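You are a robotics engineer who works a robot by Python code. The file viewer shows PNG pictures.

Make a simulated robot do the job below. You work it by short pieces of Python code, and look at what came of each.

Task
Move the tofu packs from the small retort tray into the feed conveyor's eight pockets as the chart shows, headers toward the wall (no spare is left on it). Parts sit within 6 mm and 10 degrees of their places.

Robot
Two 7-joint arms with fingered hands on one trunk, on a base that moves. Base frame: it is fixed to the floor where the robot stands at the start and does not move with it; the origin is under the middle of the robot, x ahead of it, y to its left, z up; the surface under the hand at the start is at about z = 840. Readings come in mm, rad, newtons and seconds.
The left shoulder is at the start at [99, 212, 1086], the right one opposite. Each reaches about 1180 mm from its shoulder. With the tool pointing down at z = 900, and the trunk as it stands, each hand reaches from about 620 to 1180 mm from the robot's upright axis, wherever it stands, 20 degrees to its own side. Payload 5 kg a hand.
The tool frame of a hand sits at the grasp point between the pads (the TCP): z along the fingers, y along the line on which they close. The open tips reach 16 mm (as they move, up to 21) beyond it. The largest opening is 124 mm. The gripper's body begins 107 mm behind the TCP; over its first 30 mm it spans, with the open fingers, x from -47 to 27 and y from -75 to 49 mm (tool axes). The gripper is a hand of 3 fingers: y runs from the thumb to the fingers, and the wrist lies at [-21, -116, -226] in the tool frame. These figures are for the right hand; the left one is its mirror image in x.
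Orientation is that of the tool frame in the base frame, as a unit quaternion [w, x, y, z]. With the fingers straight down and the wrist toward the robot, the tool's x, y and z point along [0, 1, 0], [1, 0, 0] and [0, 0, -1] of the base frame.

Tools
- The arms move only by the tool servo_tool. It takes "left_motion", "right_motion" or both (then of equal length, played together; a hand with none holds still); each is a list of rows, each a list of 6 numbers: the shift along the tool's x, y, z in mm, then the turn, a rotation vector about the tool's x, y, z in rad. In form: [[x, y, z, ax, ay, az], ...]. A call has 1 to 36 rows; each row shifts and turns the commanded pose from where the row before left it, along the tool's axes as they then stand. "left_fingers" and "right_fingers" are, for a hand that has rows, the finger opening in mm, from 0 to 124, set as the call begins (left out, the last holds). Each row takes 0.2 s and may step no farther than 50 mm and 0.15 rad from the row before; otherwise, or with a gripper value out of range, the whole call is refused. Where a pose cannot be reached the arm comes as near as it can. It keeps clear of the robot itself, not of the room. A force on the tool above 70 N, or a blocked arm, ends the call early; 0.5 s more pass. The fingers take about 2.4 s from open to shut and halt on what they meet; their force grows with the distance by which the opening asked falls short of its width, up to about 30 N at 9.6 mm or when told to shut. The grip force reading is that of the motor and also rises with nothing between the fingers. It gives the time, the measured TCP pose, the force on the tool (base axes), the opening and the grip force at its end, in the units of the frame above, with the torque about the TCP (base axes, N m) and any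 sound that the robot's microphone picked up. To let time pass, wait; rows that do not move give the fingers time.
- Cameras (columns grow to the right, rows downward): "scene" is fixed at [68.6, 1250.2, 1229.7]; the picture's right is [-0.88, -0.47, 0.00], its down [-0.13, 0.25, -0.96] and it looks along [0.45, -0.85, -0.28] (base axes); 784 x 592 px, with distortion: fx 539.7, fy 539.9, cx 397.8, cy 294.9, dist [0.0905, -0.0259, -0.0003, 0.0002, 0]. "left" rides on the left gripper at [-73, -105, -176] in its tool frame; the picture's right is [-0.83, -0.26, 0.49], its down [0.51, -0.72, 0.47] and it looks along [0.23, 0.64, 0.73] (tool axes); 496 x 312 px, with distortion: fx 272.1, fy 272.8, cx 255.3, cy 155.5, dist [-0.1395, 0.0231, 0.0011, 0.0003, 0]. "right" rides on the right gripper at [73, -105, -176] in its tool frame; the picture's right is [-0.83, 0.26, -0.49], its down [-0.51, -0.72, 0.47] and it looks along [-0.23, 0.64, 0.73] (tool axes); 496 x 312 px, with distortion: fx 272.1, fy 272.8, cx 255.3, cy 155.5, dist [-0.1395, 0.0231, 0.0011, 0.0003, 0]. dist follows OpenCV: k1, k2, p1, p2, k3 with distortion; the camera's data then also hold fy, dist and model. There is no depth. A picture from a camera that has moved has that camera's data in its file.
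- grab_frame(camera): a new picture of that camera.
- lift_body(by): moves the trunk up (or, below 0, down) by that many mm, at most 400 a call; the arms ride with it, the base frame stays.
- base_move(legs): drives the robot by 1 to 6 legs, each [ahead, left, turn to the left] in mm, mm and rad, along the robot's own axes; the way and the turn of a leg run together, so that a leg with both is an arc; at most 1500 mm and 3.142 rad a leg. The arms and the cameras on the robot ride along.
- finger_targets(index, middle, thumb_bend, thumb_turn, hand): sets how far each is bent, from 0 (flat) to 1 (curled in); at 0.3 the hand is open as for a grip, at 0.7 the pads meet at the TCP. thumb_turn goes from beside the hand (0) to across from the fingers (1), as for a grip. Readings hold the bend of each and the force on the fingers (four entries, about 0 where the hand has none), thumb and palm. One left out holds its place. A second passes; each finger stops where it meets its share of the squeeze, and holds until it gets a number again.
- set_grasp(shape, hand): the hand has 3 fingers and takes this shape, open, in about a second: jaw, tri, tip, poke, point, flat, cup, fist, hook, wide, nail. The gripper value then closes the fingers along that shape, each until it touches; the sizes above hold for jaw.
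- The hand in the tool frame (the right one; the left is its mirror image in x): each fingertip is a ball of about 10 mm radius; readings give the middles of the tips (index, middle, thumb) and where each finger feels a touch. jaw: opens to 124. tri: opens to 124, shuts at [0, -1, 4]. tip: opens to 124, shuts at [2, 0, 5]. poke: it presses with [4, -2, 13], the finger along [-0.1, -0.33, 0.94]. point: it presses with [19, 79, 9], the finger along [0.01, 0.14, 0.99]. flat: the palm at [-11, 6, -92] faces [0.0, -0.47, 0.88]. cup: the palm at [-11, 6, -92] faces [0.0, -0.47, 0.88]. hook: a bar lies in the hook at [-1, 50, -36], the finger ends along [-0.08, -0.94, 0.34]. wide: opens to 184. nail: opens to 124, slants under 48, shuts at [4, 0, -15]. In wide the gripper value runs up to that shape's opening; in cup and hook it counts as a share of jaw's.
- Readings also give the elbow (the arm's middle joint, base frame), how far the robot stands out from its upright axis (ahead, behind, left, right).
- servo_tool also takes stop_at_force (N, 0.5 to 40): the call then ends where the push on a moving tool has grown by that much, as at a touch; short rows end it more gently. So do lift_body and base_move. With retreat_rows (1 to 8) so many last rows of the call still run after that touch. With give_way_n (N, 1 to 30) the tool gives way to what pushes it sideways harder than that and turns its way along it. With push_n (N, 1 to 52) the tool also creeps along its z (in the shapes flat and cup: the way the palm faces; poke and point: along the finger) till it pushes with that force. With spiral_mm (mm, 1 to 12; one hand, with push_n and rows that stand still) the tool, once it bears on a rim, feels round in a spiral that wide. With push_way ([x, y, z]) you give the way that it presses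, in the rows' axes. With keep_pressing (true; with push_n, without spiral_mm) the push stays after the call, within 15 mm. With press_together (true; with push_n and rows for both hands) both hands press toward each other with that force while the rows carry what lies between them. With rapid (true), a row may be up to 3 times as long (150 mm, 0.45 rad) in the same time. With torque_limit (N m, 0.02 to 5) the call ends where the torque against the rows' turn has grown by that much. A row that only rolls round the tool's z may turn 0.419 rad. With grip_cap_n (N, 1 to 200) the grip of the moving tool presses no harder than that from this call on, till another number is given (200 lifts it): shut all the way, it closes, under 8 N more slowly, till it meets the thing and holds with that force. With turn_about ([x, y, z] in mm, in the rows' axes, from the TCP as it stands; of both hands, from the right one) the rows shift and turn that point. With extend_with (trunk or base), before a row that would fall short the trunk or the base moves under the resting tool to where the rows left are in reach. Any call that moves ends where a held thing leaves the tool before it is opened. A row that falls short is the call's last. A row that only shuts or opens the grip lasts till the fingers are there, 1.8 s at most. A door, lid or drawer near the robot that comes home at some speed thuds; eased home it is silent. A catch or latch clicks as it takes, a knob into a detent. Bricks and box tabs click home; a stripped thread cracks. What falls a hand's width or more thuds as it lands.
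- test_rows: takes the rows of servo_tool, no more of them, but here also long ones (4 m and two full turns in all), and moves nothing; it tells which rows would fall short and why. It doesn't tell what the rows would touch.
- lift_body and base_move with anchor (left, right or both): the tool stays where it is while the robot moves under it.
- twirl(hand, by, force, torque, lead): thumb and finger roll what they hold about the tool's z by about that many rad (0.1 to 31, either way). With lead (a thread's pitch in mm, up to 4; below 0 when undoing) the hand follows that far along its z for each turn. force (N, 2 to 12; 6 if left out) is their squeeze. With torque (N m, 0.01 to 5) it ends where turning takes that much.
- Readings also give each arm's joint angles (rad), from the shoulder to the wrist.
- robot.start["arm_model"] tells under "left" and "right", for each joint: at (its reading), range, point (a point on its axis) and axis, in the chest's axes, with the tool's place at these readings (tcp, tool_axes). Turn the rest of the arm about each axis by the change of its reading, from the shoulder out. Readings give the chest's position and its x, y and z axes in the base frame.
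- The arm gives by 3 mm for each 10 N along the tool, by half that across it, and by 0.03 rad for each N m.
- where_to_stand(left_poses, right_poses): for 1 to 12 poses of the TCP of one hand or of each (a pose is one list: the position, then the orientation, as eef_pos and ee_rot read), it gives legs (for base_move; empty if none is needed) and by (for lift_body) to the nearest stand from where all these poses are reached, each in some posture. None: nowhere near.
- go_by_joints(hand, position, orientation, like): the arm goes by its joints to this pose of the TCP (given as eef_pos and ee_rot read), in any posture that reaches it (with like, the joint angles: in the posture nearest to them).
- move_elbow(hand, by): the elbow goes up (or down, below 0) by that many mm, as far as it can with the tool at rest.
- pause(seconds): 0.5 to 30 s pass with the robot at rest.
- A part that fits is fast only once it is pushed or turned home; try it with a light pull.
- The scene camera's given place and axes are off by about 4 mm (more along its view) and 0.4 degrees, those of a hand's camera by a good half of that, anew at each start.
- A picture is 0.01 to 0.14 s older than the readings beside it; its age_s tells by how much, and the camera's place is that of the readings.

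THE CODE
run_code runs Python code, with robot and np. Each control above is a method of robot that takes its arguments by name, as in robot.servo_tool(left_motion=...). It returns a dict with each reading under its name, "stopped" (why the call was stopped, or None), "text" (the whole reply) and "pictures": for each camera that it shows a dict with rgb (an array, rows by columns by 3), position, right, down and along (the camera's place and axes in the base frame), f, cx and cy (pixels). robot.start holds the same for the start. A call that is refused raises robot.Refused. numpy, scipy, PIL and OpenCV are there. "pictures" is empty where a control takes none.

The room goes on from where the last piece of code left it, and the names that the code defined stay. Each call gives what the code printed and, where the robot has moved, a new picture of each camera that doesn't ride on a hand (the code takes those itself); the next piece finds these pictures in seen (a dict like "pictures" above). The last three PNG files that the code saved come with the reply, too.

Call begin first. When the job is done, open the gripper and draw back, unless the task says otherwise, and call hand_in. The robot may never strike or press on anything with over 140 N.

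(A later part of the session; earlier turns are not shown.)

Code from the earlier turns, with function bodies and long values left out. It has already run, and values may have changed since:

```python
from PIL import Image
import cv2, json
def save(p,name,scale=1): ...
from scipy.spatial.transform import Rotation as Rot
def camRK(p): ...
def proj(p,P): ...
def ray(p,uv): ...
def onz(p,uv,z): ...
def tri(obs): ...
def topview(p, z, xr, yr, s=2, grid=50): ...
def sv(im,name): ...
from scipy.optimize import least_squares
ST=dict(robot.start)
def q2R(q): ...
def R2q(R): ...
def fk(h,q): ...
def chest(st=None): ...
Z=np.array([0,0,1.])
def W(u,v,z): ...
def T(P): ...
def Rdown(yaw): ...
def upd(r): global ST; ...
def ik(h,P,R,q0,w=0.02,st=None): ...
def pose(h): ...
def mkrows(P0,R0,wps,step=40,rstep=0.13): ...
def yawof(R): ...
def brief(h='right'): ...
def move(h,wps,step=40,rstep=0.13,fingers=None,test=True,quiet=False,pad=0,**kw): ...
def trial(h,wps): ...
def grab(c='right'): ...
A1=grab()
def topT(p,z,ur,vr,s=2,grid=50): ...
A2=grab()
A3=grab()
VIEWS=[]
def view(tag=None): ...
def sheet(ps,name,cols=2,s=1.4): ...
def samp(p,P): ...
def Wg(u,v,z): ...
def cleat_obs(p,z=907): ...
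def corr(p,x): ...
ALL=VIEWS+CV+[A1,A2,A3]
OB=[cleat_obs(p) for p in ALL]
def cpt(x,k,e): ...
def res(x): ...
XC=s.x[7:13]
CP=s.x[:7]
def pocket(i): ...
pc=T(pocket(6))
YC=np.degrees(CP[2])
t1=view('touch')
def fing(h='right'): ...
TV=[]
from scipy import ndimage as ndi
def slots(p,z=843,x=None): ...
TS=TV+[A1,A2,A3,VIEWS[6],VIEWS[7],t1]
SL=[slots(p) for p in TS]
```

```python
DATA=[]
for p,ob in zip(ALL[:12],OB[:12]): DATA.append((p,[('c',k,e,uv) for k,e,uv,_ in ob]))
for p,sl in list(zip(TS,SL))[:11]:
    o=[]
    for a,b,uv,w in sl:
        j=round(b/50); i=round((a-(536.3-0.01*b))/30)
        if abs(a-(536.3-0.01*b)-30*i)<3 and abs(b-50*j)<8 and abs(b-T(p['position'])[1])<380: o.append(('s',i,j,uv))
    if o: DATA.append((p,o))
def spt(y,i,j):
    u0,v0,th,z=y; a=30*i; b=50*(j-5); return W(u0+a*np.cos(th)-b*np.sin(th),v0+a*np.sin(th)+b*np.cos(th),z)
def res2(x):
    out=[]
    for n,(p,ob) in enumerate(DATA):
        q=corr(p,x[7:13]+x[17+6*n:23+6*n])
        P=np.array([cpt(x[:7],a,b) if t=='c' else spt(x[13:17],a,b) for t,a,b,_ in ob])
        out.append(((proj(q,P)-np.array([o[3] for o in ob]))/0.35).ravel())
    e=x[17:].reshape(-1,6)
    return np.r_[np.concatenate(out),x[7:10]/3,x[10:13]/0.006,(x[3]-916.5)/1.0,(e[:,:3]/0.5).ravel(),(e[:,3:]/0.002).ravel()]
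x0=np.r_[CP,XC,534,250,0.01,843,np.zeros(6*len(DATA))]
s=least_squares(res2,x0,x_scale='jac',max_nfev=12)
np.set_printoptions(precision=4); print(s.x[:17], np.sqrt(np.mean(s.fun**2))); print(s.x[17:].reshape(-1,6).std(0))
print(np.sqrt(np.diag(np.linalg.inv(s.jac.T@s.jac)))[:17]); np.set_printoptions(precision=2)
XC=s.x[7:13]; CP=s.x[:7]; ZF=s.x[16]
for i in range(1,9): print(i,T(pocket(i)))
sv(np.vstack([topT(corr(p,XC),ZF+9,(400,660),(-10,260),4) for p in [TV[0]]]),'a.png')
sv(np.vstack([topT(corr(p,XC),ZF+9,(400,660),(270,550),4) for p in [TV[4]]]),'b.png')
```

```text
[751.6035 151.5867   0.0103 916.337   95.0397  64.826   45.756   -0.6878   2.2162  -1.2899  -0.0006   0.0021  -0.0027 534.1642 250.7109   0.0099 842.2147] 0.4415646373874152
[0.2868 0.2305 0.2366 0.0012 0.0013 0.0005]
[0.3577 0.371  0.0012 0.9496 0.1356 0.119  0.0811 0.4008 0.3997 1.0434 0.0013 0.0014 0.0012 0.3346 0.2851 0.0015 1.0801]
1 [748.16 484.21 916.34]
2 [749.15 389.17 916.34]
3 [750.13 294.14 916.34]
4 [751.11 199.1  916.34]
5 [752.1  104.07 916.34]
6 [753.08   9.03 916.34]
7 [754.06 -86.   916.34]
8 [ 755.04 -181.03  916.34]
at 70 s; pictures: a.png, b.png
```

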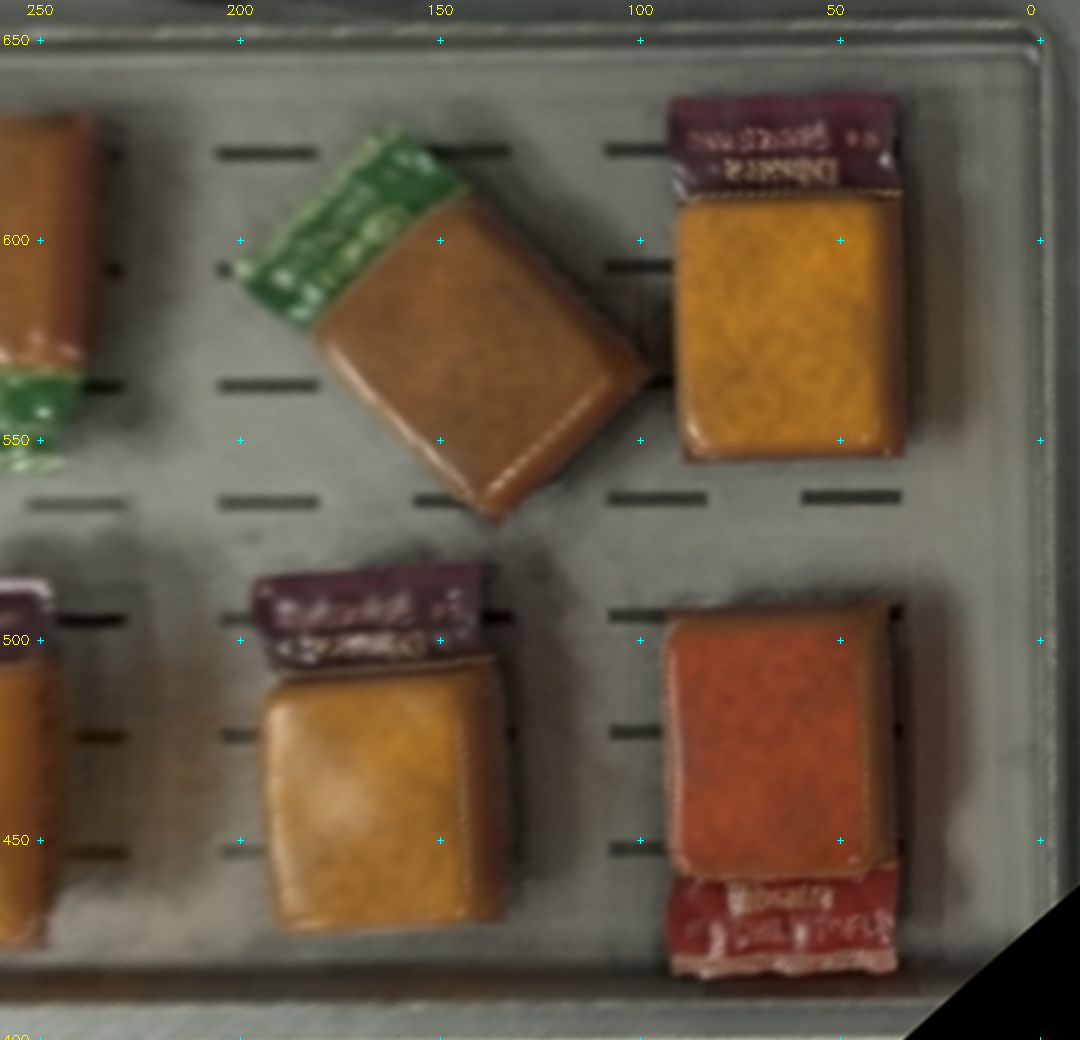

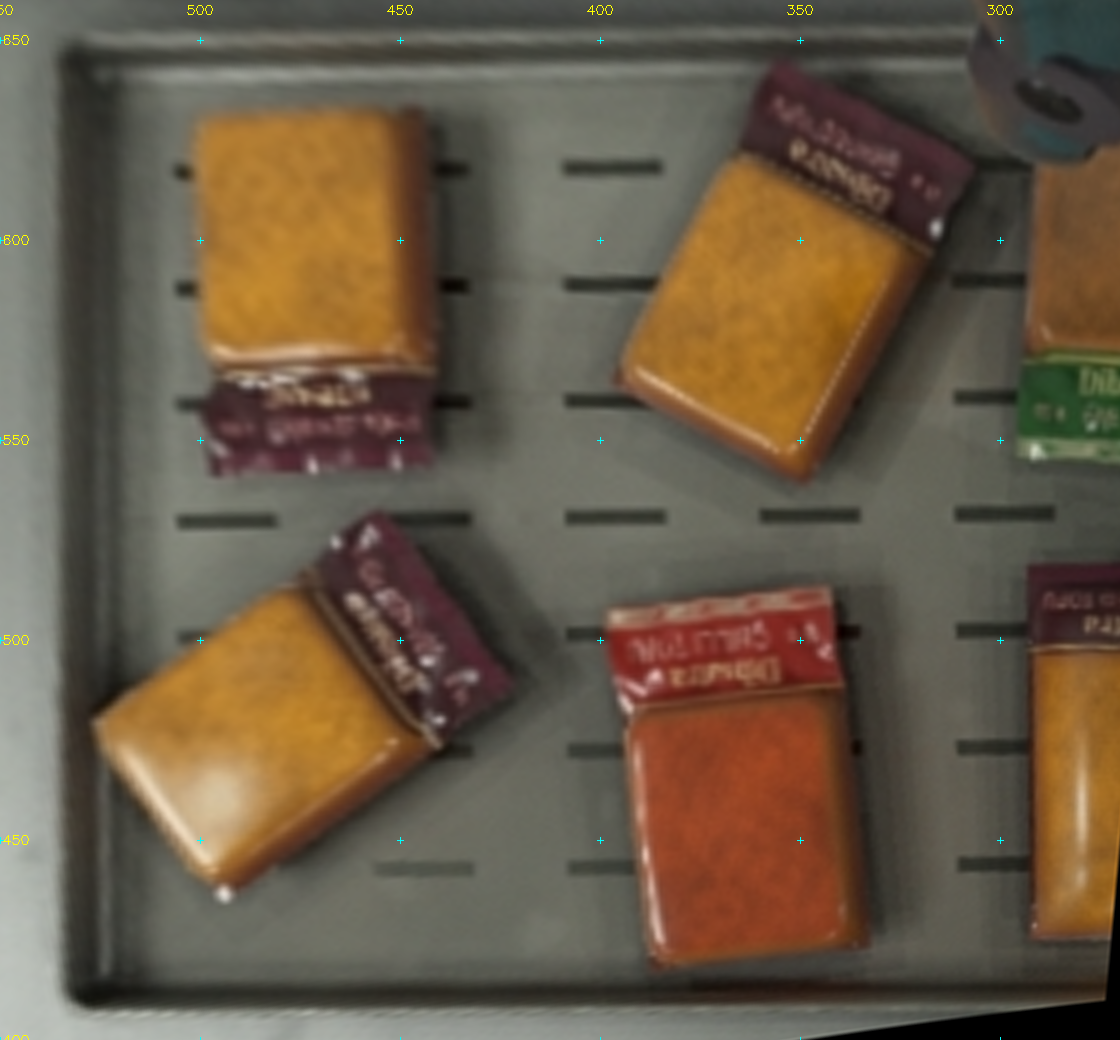

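```python
HANDPOLY=np.array([[496,122],[400,100],[345,74],[305,78],[280,105],[255,125],[238,160],[240,190],[255,205],[255,235],[225,245],[212,270],[222,312],[496,312]])
HM=np.zeros((312,496),np.uint8); cv2.fillPoly(HM,[HANDPOLY],1)
def segm(p):
    f=p['rgb'].astype(float); d=np.abs(f[...,0]-f[...,1]+2)/(f.mean(2)+25)
    return np.clip((d-0.08)/0.12,0,1)
def packpts(dm):
    w,l,t,hl,rr=dm   # body width, body length, thickness, header length, top inset
    pts=[]
    for zz,ins in [(0,rr),(0.15*t,rr*0.35),(0.5*t,0),(0.85*t,rr*0.35),(t,rr)]:
        for a in(-1,1):
            for b in(-1,1): pts.append((a*(l/2-ins),b*(w/2-ins),zz))
    hd=[(l/2-3,-w/2,t/2),(l/2+hl,-w/2,t/2),(l/2+hl,w/2,t/2),(l/2-3,w/2,t/2)]
    return np.array(pts),np.array(hd)
def place3(pts,ps,z0):
    a=np.radians(ps[2]); c,s_=np.cos(a),np.sin(a)
    return Wg(ps[0]+pts[:,0]*c-pts[:,1]*s_,ps[1]+pts[:,0]*s_+pts[:,1]*c,0)+np.outer(pts[:,2]+z0,Z)
def sdpoly(poly,XY):
    h=poly[cv2.convexHull(poly.astype('float32'),returnPoints=False)[:,0]]
    e=np.roll(h,-1,0)-h; n=np.c_[e[:,1],-e[:,0]]; n/=np.linalg.norm(n,axis=1,keepdims=True)+1e-9
    if ((h.mean(0)-h[0])@n[0])>0: n=-n
    return (XY@n.T-(h*n).sum(1)).max(1)
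def sil(q,ps,dm,z0,XY):
    b,h=packpts(dm)
    return np.minimum(sdpoly(proj(q,place3(b,ps,z0)),XY),sdpoly(proj(q,place3(h,ps,z0)),XY))
GX=np.stack(np.meshgrid(np.arange(496),np.arange(312)),-1).reshape(-1,2).astype(float)
def prep(views,ps,dm,z0,band=4,maxang=50):
    out=[]
    for p in views:
        q=corr(p,XC); c=W(ps[0],ps[1],z0); d=c-q['position']
        if np.degrees(np.arccos(-d[2]/np.linalg.norm(d)))>maxang: continue
        uv=proj(q,place3(np.vstack(packpts(dm)),ps,z0))
        if (uv<-500).any(): continue
        m=(GX[:,0]>uv[:,0].min()-8)&(GX[:,0]<uv[:,0].max()+8)&(GX[:,1]>uv[:,1].min()-8)&(GX[:,1]<uv[:,1].max()+8)&(HM.ravel()==0)
        XY=GX[m]
        if len(XY)<500: continue
        sd=sil(q,ps,dm,z0,XY); k=np.abs(sd)<band
        if k.sum()<700: continue
        out.append((q,XY[k],segm(p).ravel()[m][k]))
    return out
def pres(pr,ps,dm,z0): return np.concatenate([np.clip(0.5-sil(q,ps,dm,z0,XY)/2,0,1)-sg for q,XY,sg in pr])
def fitpack(views,ps,z0,dm=None,maxang=50):
    dm=DM if dm is None else dm; ps=np.array(ps,float)
    for band in (7,4):
        pr=prep(views,ps,dm,z0,band,maxang)
        if not pr: return ps,0,0
        s=least_squares(lambda x:pres(pr,ps+x,dm,z0),np.zeros(3),diff_step=None,loss='soft_l1',f_scale=0.3,max_nfev=30); ps=ps+s.x
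    return ps,len(pr),np.sqrt(np.mean(s.fun**2))
PK={'B1':(600,470,181),'B2':(581,357,-28),'S1':(601,265,178),'S2':(570,141,45),'B3':(578,63,0),'B4':(476,482,-55),'C1':(452,364,6),'B5':(461,165,3),'C2':(474,64,180)}
DM=np.array([55,66,18,24,4.]); ZF=842.2
PV=TV+[A1,A3]
for it in range(2):
    for k in PK: PK[k],n,e=fitpack(PV,PK[k],ZF); print(k,PK[k],n,round(e,2))
    PR={k:prep(PV,PK[k],DM,ZF,4,62) for k in PK}
    s=least_squares(lambda d:np.concatenate([pres(PR[k],PK[k],d,ZF) for k in PK]),DM,loss='soft_l1',f_scale=0.3,max_nfev=10); DM=s.x; print(DM)
def overlay(p,items,dm=None,s=2.5):
    dm=DM if dm is None else dm
    q=corr(p,XC); im=cv2.resize(p['rgb'],None,fx=s,fy=s,interpolation=cv2.INTER_CUBIC)
    for ps,z0 in items:
        for pts in packpts(dm):
            uv=proj(q,place3(pts,ps,z0))
            if (uv<-500).any(): continue
            cv2.polylines(im,[cv2.convexHull(((uv+0.5)*s-0.5).round().astype('int32'))],True,(0,255,255),1)
    return im
sv(overlay(TV[0],[(PK[k],ZF) for k in PK]),'a.png'); sv(overlay(TV[4],[(PK[k],ZF) for k in PK]),'b.png')
```

```text
B1 [599.18 470.32 182.03] 2 0.17
B2 [581.95 356.61 -27.22] 5 0.25
S1 [605.81 265.25 176.26] 8 0.35
S2 [570.64 138.1   43.82] 7 0.27
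B3 [578.87  62.29   0.97] 4 0.33
B4 [476.72 482.53 -53.33] 2 0.26
C1 [454.28 362.88   6.62] 4 0.36
B5 [463.22 162.51   3.27] 7 0.28
C2 [471.92  64.84 180.52] 3 0.45
[56.86 67.12 18.53 23.75  5.04]
B1 [599.25 470.34 181.98] 2 0.17
B2 [581.67 356.53 -26.93] 5 0.22
S1 [606.1  265.12 176.33] 8 0.36
S2 [570.99 138.04  44.1 ] 7 0.28
B3 [578.95  62.13   1.01] 4 0.29
B4 [476.81 482.44 -53.31] 2 0.22
C1 [454.35 362.94   6.72] 4 0.31
B5 [463.03 162.48   3.08] 7 0.24
C2 [471.32  63.96 180.54] 3 0.45
[57.17 67.32 18.87 23.72  5.81]
at 70 s; pictures: a.png, b.png
```

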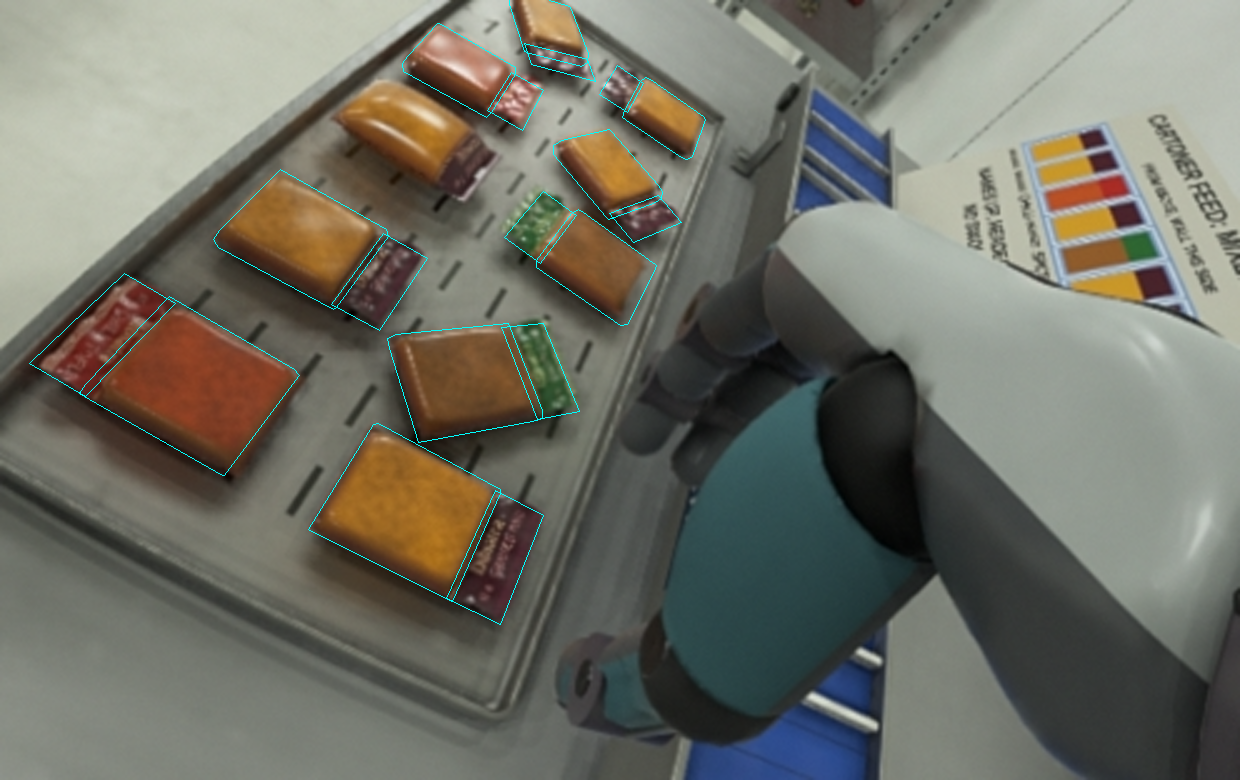

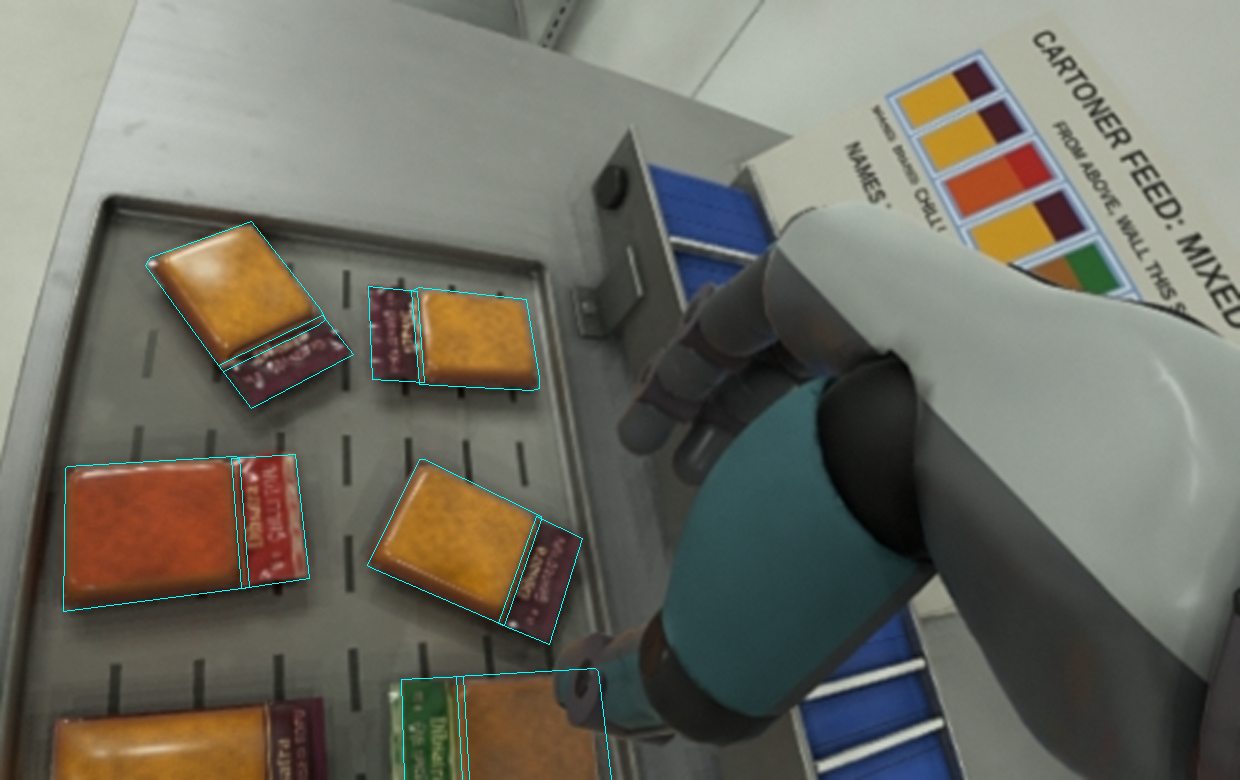

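```python
CMD=list(pose('right'))
def blend(g=0.3):
    P,R=pose('right'); CMD[0]=CMD[0]+g*(P-CMD[0]); CMD[1]=CMD[1]@Rot.from_rotvec(g*Rot.from_matrix(CMD[1].T@R).as_rotvec()).as_matrix()
def go(wps,step=40,rstep=0.13,fingers=None,pad=1,quiet=False,free=True,**kw):
    P0=CMD[0].copy()
    rows=mkrows(CMD[0],CMD[1],wps,step,rstep)+[[0.]*6]*pad
    for i in range(0,len(rows),36):
        a={'right_motion':rows[i:i+36]}
        if fingers is not None and i==0: a['right_fingers']=fingers
        r=upd(robot.servo_tool(**a,**kw))
        if r['stopped']: print('STOPPED',r['stopped'][:110]); break
    P,R=pose('right'); d=P-wps[-1][0]; er=np.linalg.norm(Rot.from_matrix(R.T@wps[-1][1]).as_rotvec())
    if r['stopped']:
        if 'stop_at_force' in kw and len(wps)==1:
            l=wps[0][0]-P0; l/=np.linalg.norm(l); CMD[0]=P0+l*((P-P0)@l)
        else: CMD[0],CMD[1]=P,R
    else:
        CMD[0],CMD[1]=np.array(wps[-1][0],float),wps[-1][1]
        if free: blend(0.3 if np.linalg.norm(d)<5 else 0.8)
    if not quiet or np.linalg.norm(d)>3 or er>0.03: brief(); print('  err',T(d).round(1),'%.3f rad'%er)
    for l in r['text'].split('\n'):
        if any(w in l for w in('sound','heard','short','thud')): print('  !!',l)
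    return r
def at(u,v,z,yaw,step=None): return (W(u,v,z),Rdown(yaw))+((step,) if step else ())
def rect(p,ps,z0,s=6,half=65):
    q=corr(p,XC); ur=(ps[0]-half,ps[0]+half); vr=(ps[1]-half,ps[1]+half)
    im=topT(q,z0+9,ur,vr,s,grid=10 if False else 0)
    pts=np.array([(-33,-28,0),(57,-28,0),(57,28,0),(-33,28,0),(-33,-28,0),(33,-28,0),(33,28,0)],float)
    Pt=T(place3(pts,ps,0)); px=np.c_[(vr[1]-Pt[:,1])*s,(ur[1]-Pt[:,0])*s].round().astype('int32')
    cv2.polylines(im,[px],False,(0,255,255),1); return im
PK['C2']=np.array([474.7,64.5,180.3]); PK['S2']=np.array([570,139.5,44.]); PK['C1']=np.array([453,363,6.])
ims=[rect(TV[2],PK['B5'],ZF,4),rect(TV[1],PK['C2'],ZF,4),rect(TV[3],PK['S2'],ZF,4),rect(TV[5],PK['S2'],ZF,4),rect(TV[4],PK['C1'],ZF,4),rect(TV[0],PK['B3'],ZF,4)]
sv(np.vstack([np.hstack(ims[:3]),np.hstack(ims[3:])]),'a.png')
ps=PK['B5']
go([at(500,150,960,20),at(ps[0],ps[1],930,ps[2]+90)],fingers=72)
go([at(ps[0],ps[1],885,ps[2]+90)],step=15,pad=2)
p=view('pre'); sv(overlay(p,[(ps,ZF)]),'b.png'); fing()
```

```text
right uvz [463.9 163.1 929.6] yaw 93.0 z [-0.  0. -1.] F [-0.5, -0.4, 0.7] w 69.9 gf 0.0 elb [ 297. -335. 1264.] q [ 1.96  0.64 -1.81  1.82  1.86 -0.76 -0.63] stop None
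  err [ 0.8  0.6 -0.4] 0.004 rad
right uvz [462.5 161.5 885.6] yaw 92.8 z [-0.  0. -1.] F [0.7, 0.0, -0.5] w 69.9 gf 0.1 elb [ 301. -331. 1241.] q [ 1.92  0.63 -1.84  1.79  1.84 -0.72 -0.66] stop None
  err [-0.5 -0.9  0.6] 0.005 rad
  ff [0.0, 0.0, 0.0, 0.1, 0.0, 0.0] tips [[7.7, 44.7, 4.6], [-14.9, 44.9, 5.0], [0.2, -46.9, 3.1]] touch []
at 75 s; pictures: scene, a.png, b.png
```

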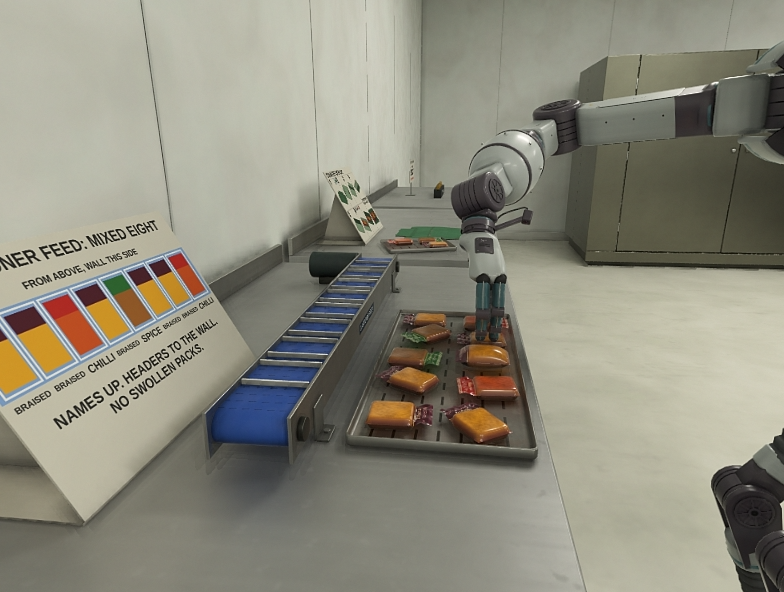

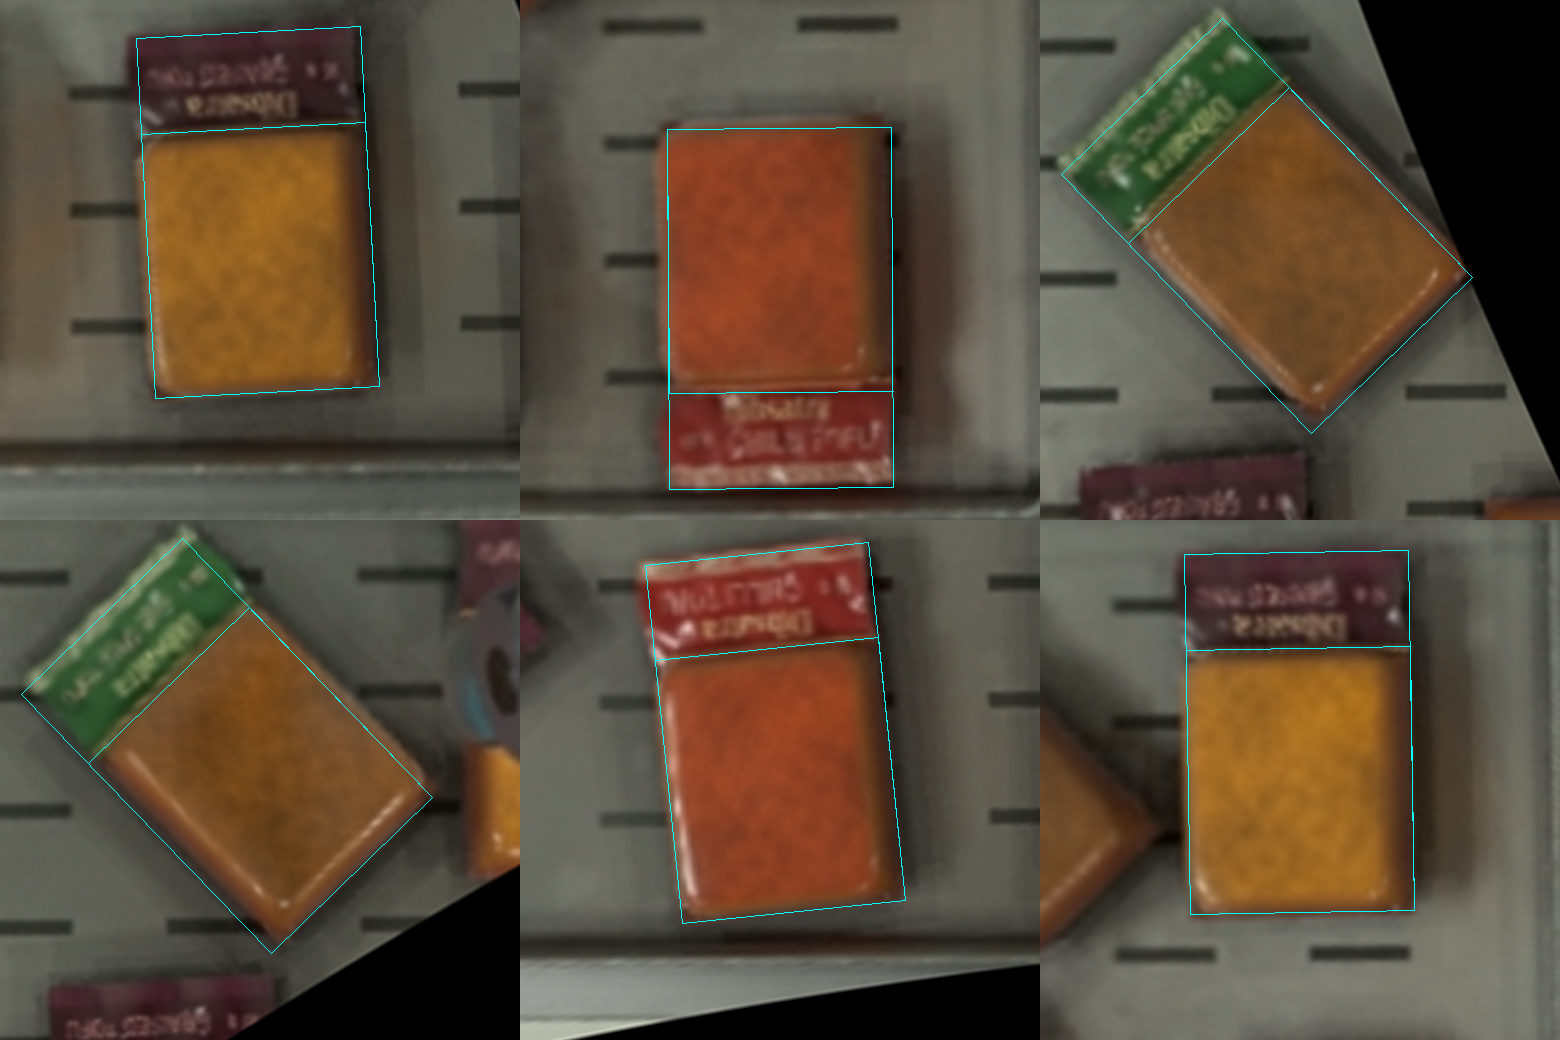

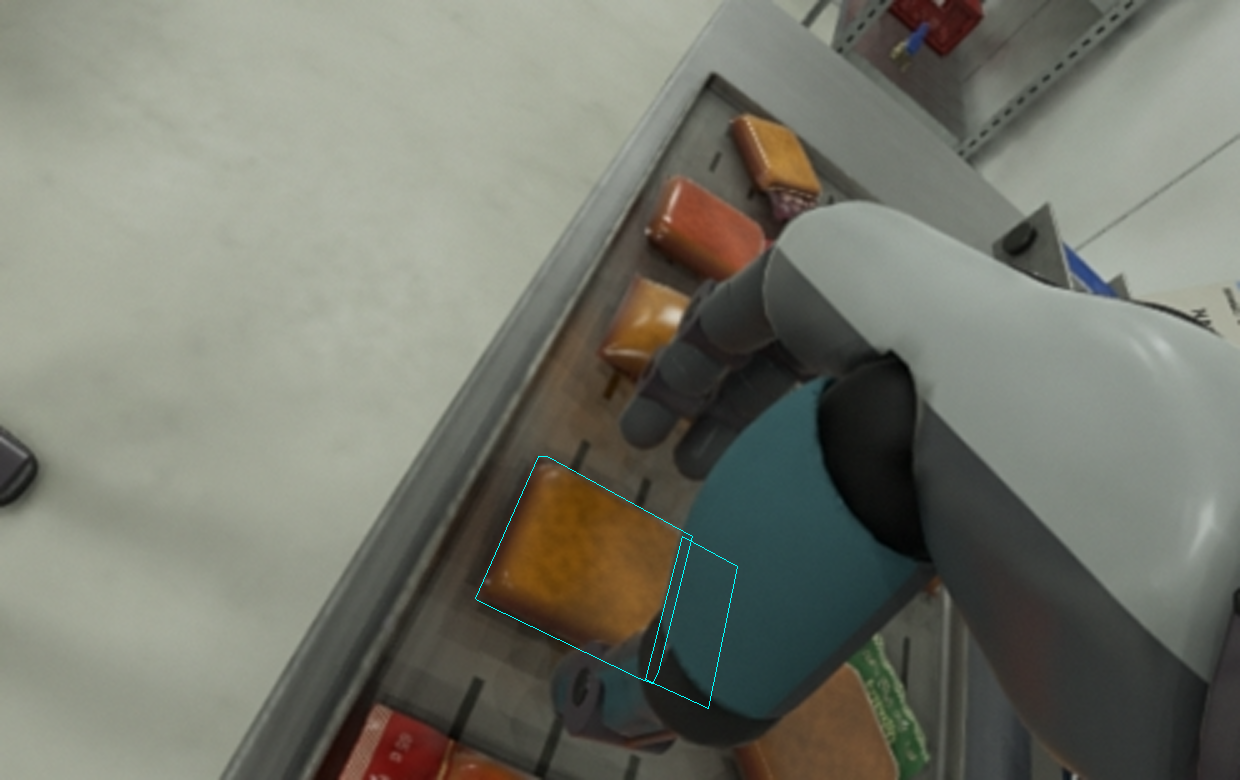

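```python
PK['S2']=np.array([571.3,139.3,44.]); PK['C2']=np.array([475.2,65,180.3])
yw=ps[2]+90
go([at(ps[0],ps[1],866,yw)],step=10,pad=1)
go([at(ps[0],ps[1],853,yw)],step=1.5,pad=0,stop_at_force=3); fing()
zt=T(CMD[0])[2]; print('cmd z',zt)
p=view('down'); sv(overlay(p,[(ps,ZF)]),'b.png')
```

```text
right uvz [463.2 162.9 865.7] yaw 92.8 z [-0.  0. -1.] F [-0.1, -0.7, 0.3] w 69.9 gf 0.0 elb [ 305. -326. 1231.] q [ 1.88  0.62 -1.85  1.78  1.82 -0.7  -0.67] stop None
  err [ 0.1  0.4 -0.3] 0.005 rad
STOPPED stopped in row 7 (right hand): the force on the tool changed by as much as was asked; the commanded pose now l
right uvz [462.5 163.2 860.2] yaw 92.8 z [-0.  0. -1.] F [0.3, -0.5, -0.6] w 70.9 gf 0.1 elb [ 298. -327. 1226.] q [ 1.87  0.62 -1.85  1.77  1.82 -0.7  -0.67] stop stopped in row 7 (right hand): the force on the tool changed by as much as was asked; the commanded pose now lies on the row's line, as far along as the tool got
  err [-0.5  0.7  7.2] 0.005 rad
  ff [0.0, 0.4, 0.1, 0.0, 0.0, 0.1] tips [[7.7, 44.7, 4.6], [-14.8, 45.7, 4.9], [0.2, -46.9, 3.1]] touch ['right_touch: [-, [-10.8, 43.6, 15.5], -]']
cmd z 860.2045671929898
at 78 s; pictures: scene, b.png
```

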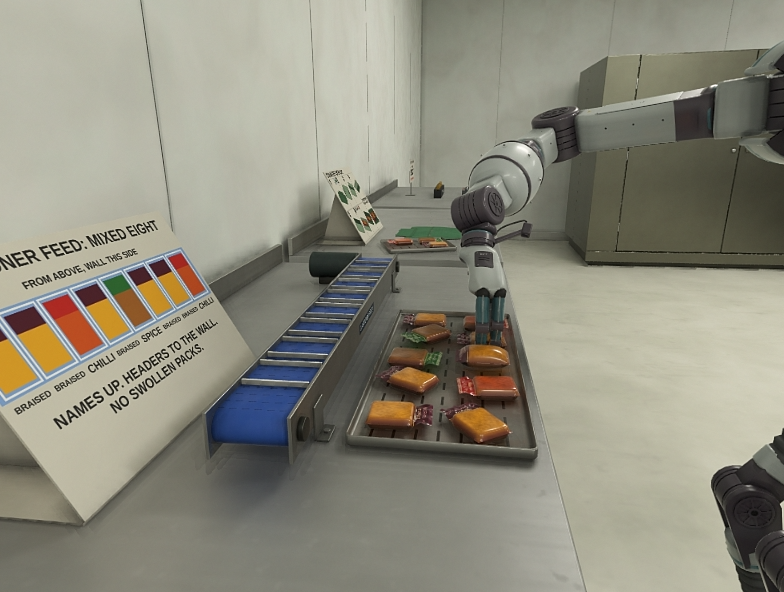

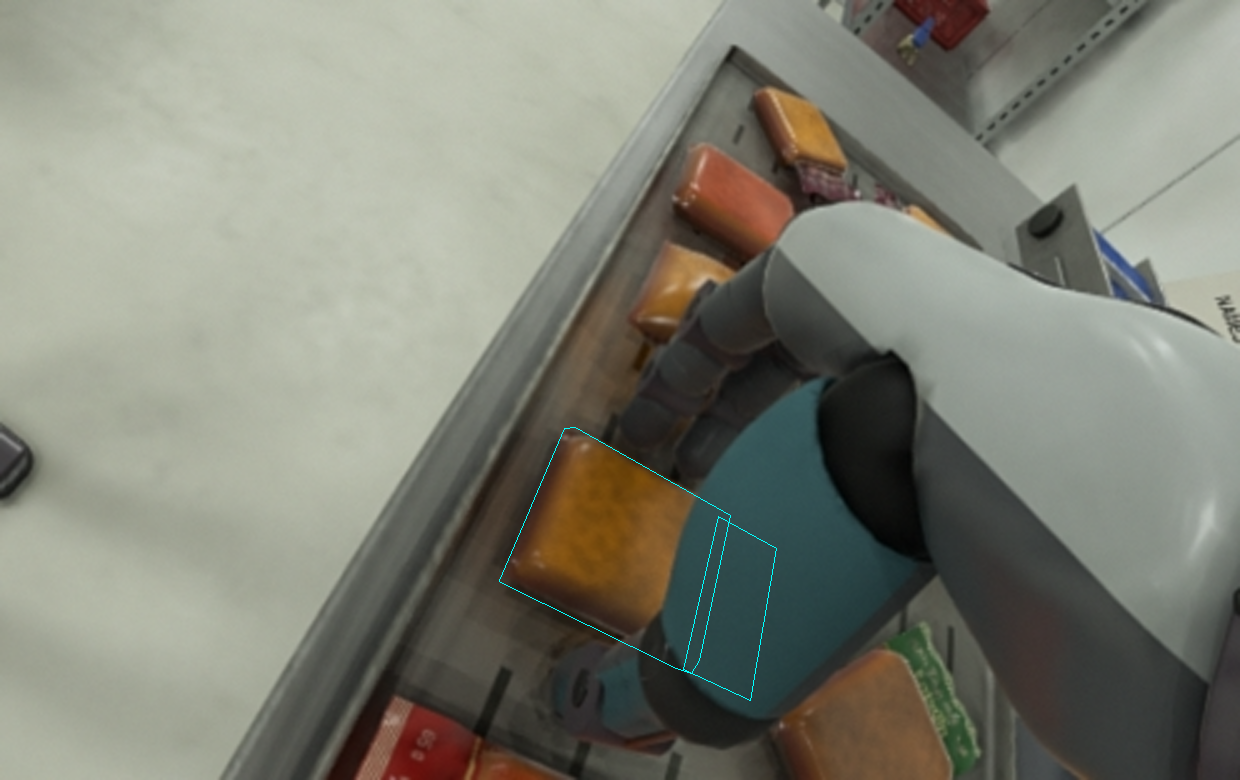

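```python
go([at(ps[0],ps[1],860.5,yw)],pad=5,fingers=35,grip_cap_n=6,free=False); fing()
g1=view('grip')
go([at(ps[0],ps[1],885,yw)],step=5,pad=2); fing()
g2=view('lift')
def crop(im,box=(420,330,860,780)): return im[box[1]:box[3],box[0]:box[2]]
sv(np.hstack([crop(overlay(g1,[(ps,ZF)])),crop(overlay(g2,[(ps,ZF+24.5)]))]),'a.png')
```

```text
right uvz [462.6 163.3 860.5] yaw 92.8 z [-0.  0. -1.] F [0.2, -0.1, 0.4] w 48.9 gf 5.3 elb [ 304. -326. 1227.] q [ 1.87  0.62 -1.85  1.77  1.82 -0.7  -0.67] stop None
  err [-0.5  0.9  0. ] 0.005 rad
  ff [4.6, 1.9, 0.0, 0.0, 5.4, 0.0] tips [[8.4, 32.5, 4.9], [-15.8, 34.2, 4.9], [0.2, -35.9, 3.5]] touch ['right_touch: [[10.0, 26.7, 9.0], [-16.3, 24.7, 5.6], [0.0, -26.6, 3.3]]']
right uvz [463.  161.9 883.7] yaw 92.8 z [-0.  0. -1.] F [0.4, 0.1, -1.4] w 48.5 gf 5.7 elb [ 300. -331. 1238.] q [ 1.9   0.63 -1.83  1.79  1.82 -0.73 -0.65] stop None
  err [-0.  -0.6 -1.3] 0.005 rad
  ff [3.3, 2.3, 0.1, 0.0, 5.6, 0.0] tips [[8.4, 32.5, 4.9], [-16.6, 33.4, 4.6], [0.2, -35.9, 3.5]] touch ['right_touch: [[8.2, 24.5, 5.2], [-16.0, 24.3, 4.8], [-0.5, -28.2, 3.5]]']
at 81 s; pictures: scene, a.png
```

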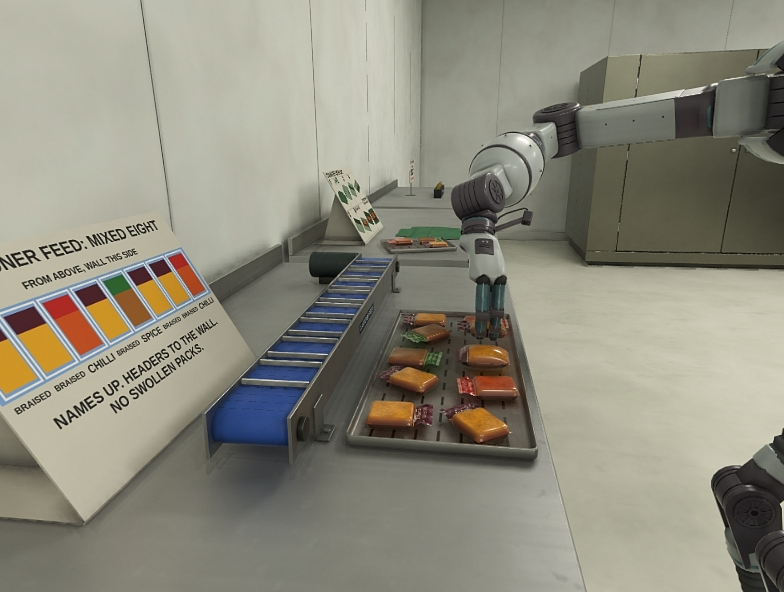

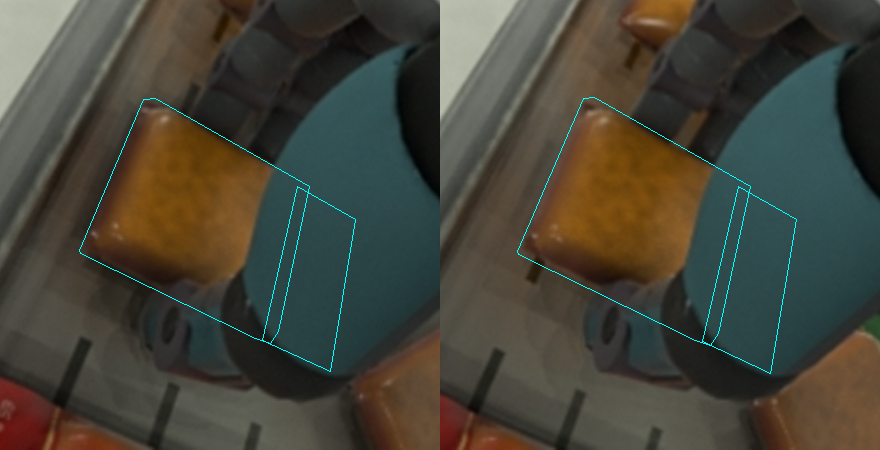

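```python
YC=np.degrees(CP[2])
def target(i,flip=False,ox=0,oy=-1.2):
    # pack body centre sits at tool (ox,oy)
    pc=T(pocket(i)); a=np.radians(YC); bc=W(pc[0]-12*np.cos(a),pc[1]-12*np.sin(a),0)
    yaw=YC+(-90 if flip else 90); R=Rdown(yaw); P=T(bc-R[:,0]*ox-R[:,1]*oy); return P[0],P[1],yaw
def slot(i): pc=T(pocket(i)); a=np.radians(YC); return np.array([pc[0]-12*np.cos(a),pc[1]-12*np.sin(a),YC])
u,v,yw=target(4)
print(trial('right',[at(ps[0],ps[1],965,yw),at(u,v,965,yw),at(u,v,925,yw)]))
go([at(ps[0],ps[1],965,yw,25),at(u,v,965,yw,30)],pad=1); 
go([at(u,v,941,yw)],step=8,pad=2); fing()
h1=view('hover'); sv(overlay(h1,[(slot(4),909+14)]),'a.png')
def scenecrop(box=(200,230,440,450),s=5):
    p=robot.grab_frame(camera='scene')['pictures']['scene']; return np.array(Image.fromarray(p['rgb']).crop(box).resize(((box[2]-box[0])*s,(box[3]-box[1])*s),Image.LANCZOS))
sv(scenecrop((260,250,420,370),7),'b.png')
```

```text
every row is in reach
right fingertips at the last pose, as now bent (base frame): [[606.0, 471.0, 922.0], [629.0, 480.0, 922.0], [638.0, 409.0, 924.0]]
right uvz [738.9 202.1 964.9] yaw 91.0 z [ 0.  0. -1.] F [-0.3, -0.5, -1.3] w 48.5 gf 5.8 elb [ 372. -118. 1235.] q [ 1.88  0.16 -1.59  0.73  2.13 -1.17 -1.17] stop None
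  err [-0.2  1.9 -0.1] 0.008 rad
right uvz [737.8 201.7 942.5] yaw 91.0 z [ 0.  0. -1.] F [-0.1, 0.5, -0.6] w 48.7 gf 5.9 elb [ 370. -113. 1219.] q [ 1.85  0.16 -1.58  0.71  2.11 -1.16 -1.19] stop None
  err [-1.3  1.5  1.5] 0.008 rad
  ff [4.0, 1.5, 0.0, 0.0, 5.6, 0.0] tips [[9.1, 33.1, 4.4], [-14.2, 32.2, 5.2], [1.3, -36.1, 3.4]] touch ['right_touch: [[8.2, 25.8, 5.4], [-14.8, 24.9, 4.4], [1.1, -28.3, 3.2]]']
at 86 s; pictures: scene, a.png, b.png
```

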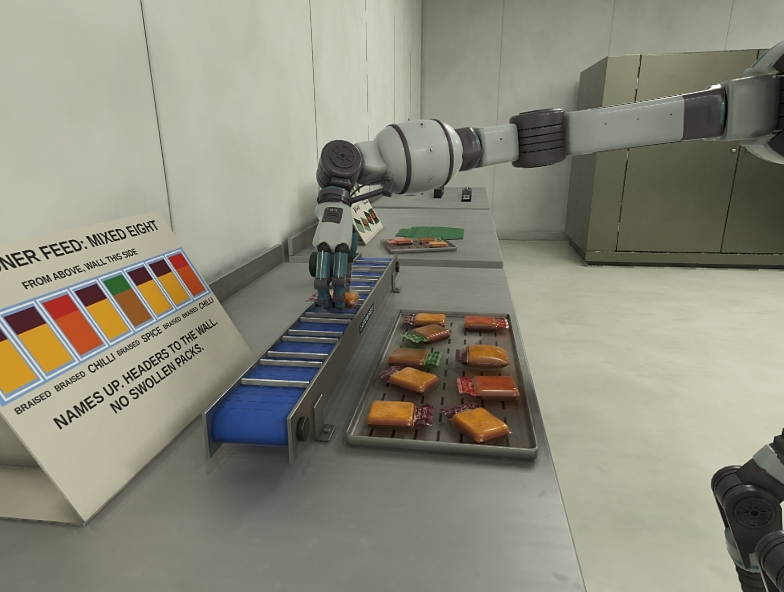

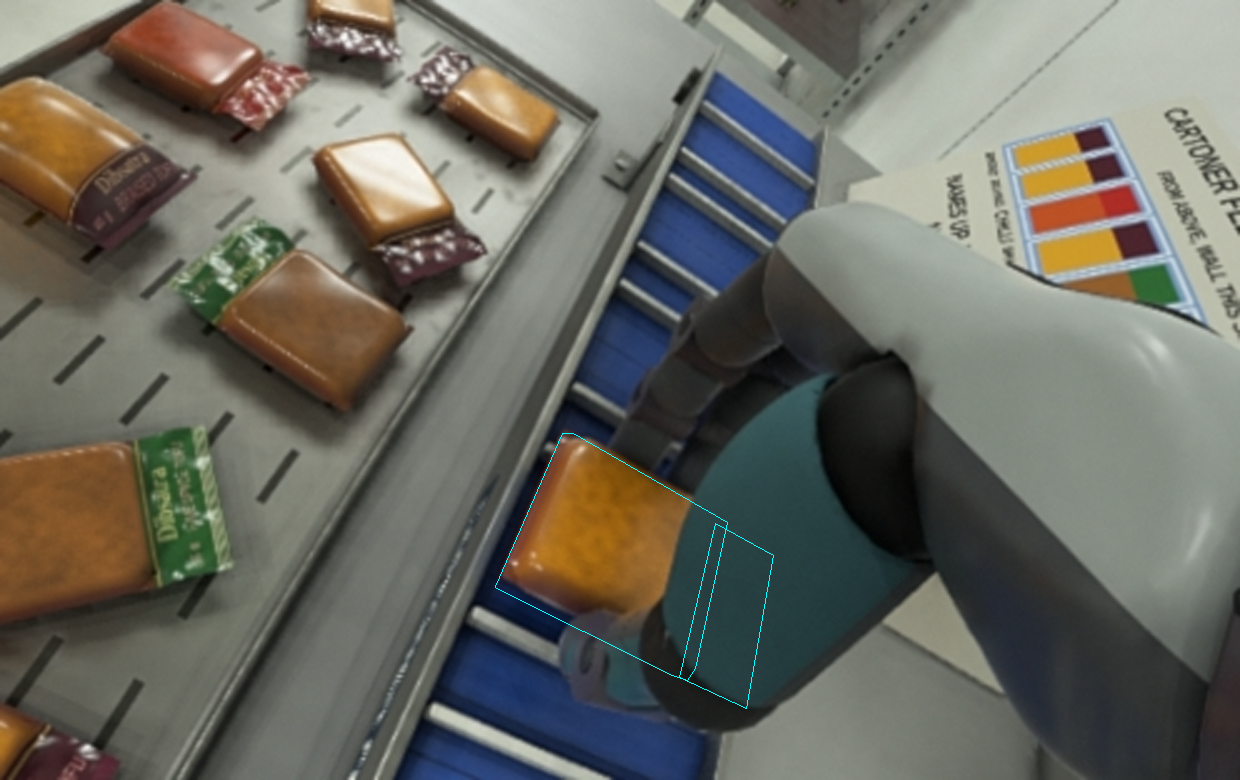

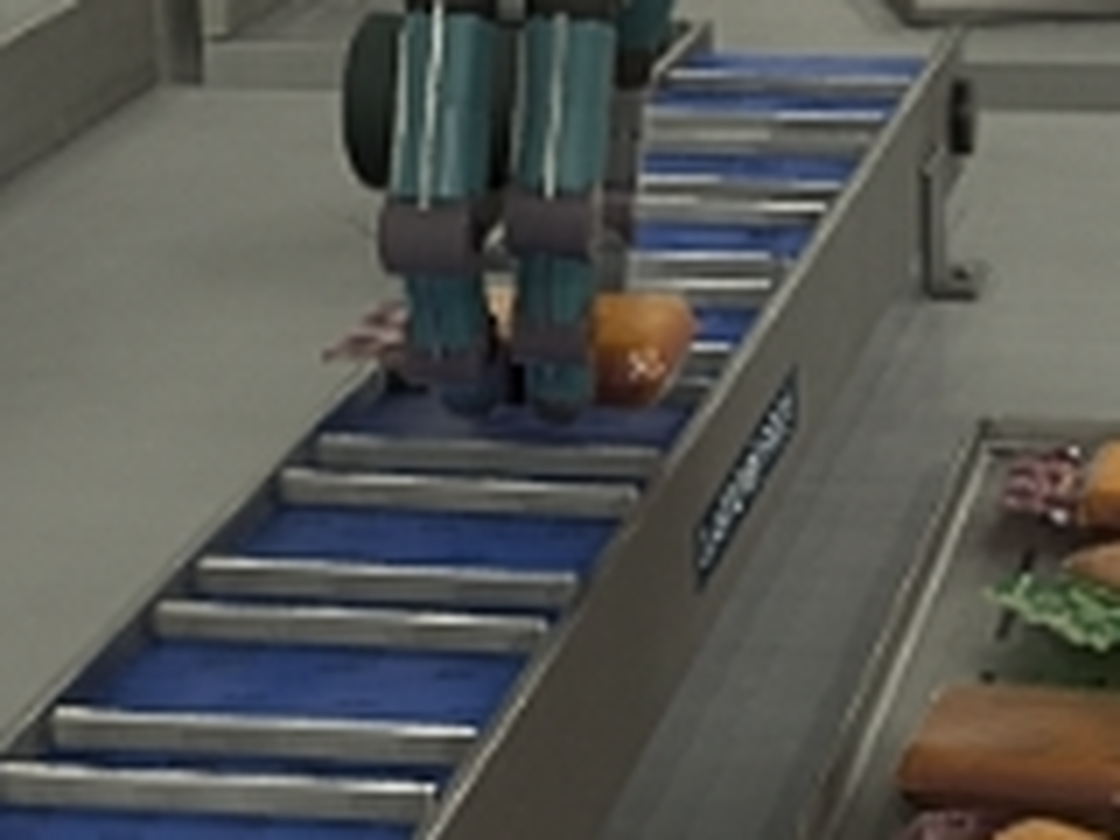

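```python
go([at(u,v,938,yw)],step=3,pad=1)
go([at(u,v,924,yw)],step=1.5,pad=0,stop_at_force=3); fing()
h1=view('low'); sv(overlay(h1,[(slot(4),909+T(CMD[0])[2]-927)]),'a.png')
sv(scenecrop((260,250,420,370),7),'b.png')
```

```text
right uvz [738.6 200.6 936.5] yaw 90.3 z [ 0.  0. -1.] F [-0.1, -0.2, -0.3] w 48.7 gf 5.9 elb [ 368. -117. 1217.] q [ 1.85  0.16 -1.58  0.71  2.11 -1.15 -1.19] stop None
  err [-0.5  0.4 -1.5] 0.006 rad
STOPPED stopped in row 6 (right hand): the force on the tool changed by as much as was asked; the commanded pose now l
right uvz [738.7 199.8 934.1] yaw 90.4 z [ 0.  0. -1.] F [-0.4, 0.5, 0.6] w 49.0 gf 5.3 elb [ 370. -115. 1218.] q [ 1.84  0.16 -1.6   0.7   2.13 -1.14 -1.2 ] stop stopped in row 6 (right hand): the force on the tool changed by as much as was asked; the commanded pose now lies on the row's line, as far along as the tool got
  err [-0.4 -0.4 10.1] 0.006 rad
  ff [3.7, 3.3, 0.0, 0.1, 5.7, 0.1] tips [[9.1, 33.1, 4.4], [-14.2, 32.2, 5.2], [0.2, -36.4, 3.2]] touch ['right_touch: [[9.4, 25.4, 5.0], [-12.6, 27.3, 9.2], [0.2, -28.3, 3.3]]']
at 88 s; pictures: scene, a.png, b.png
```

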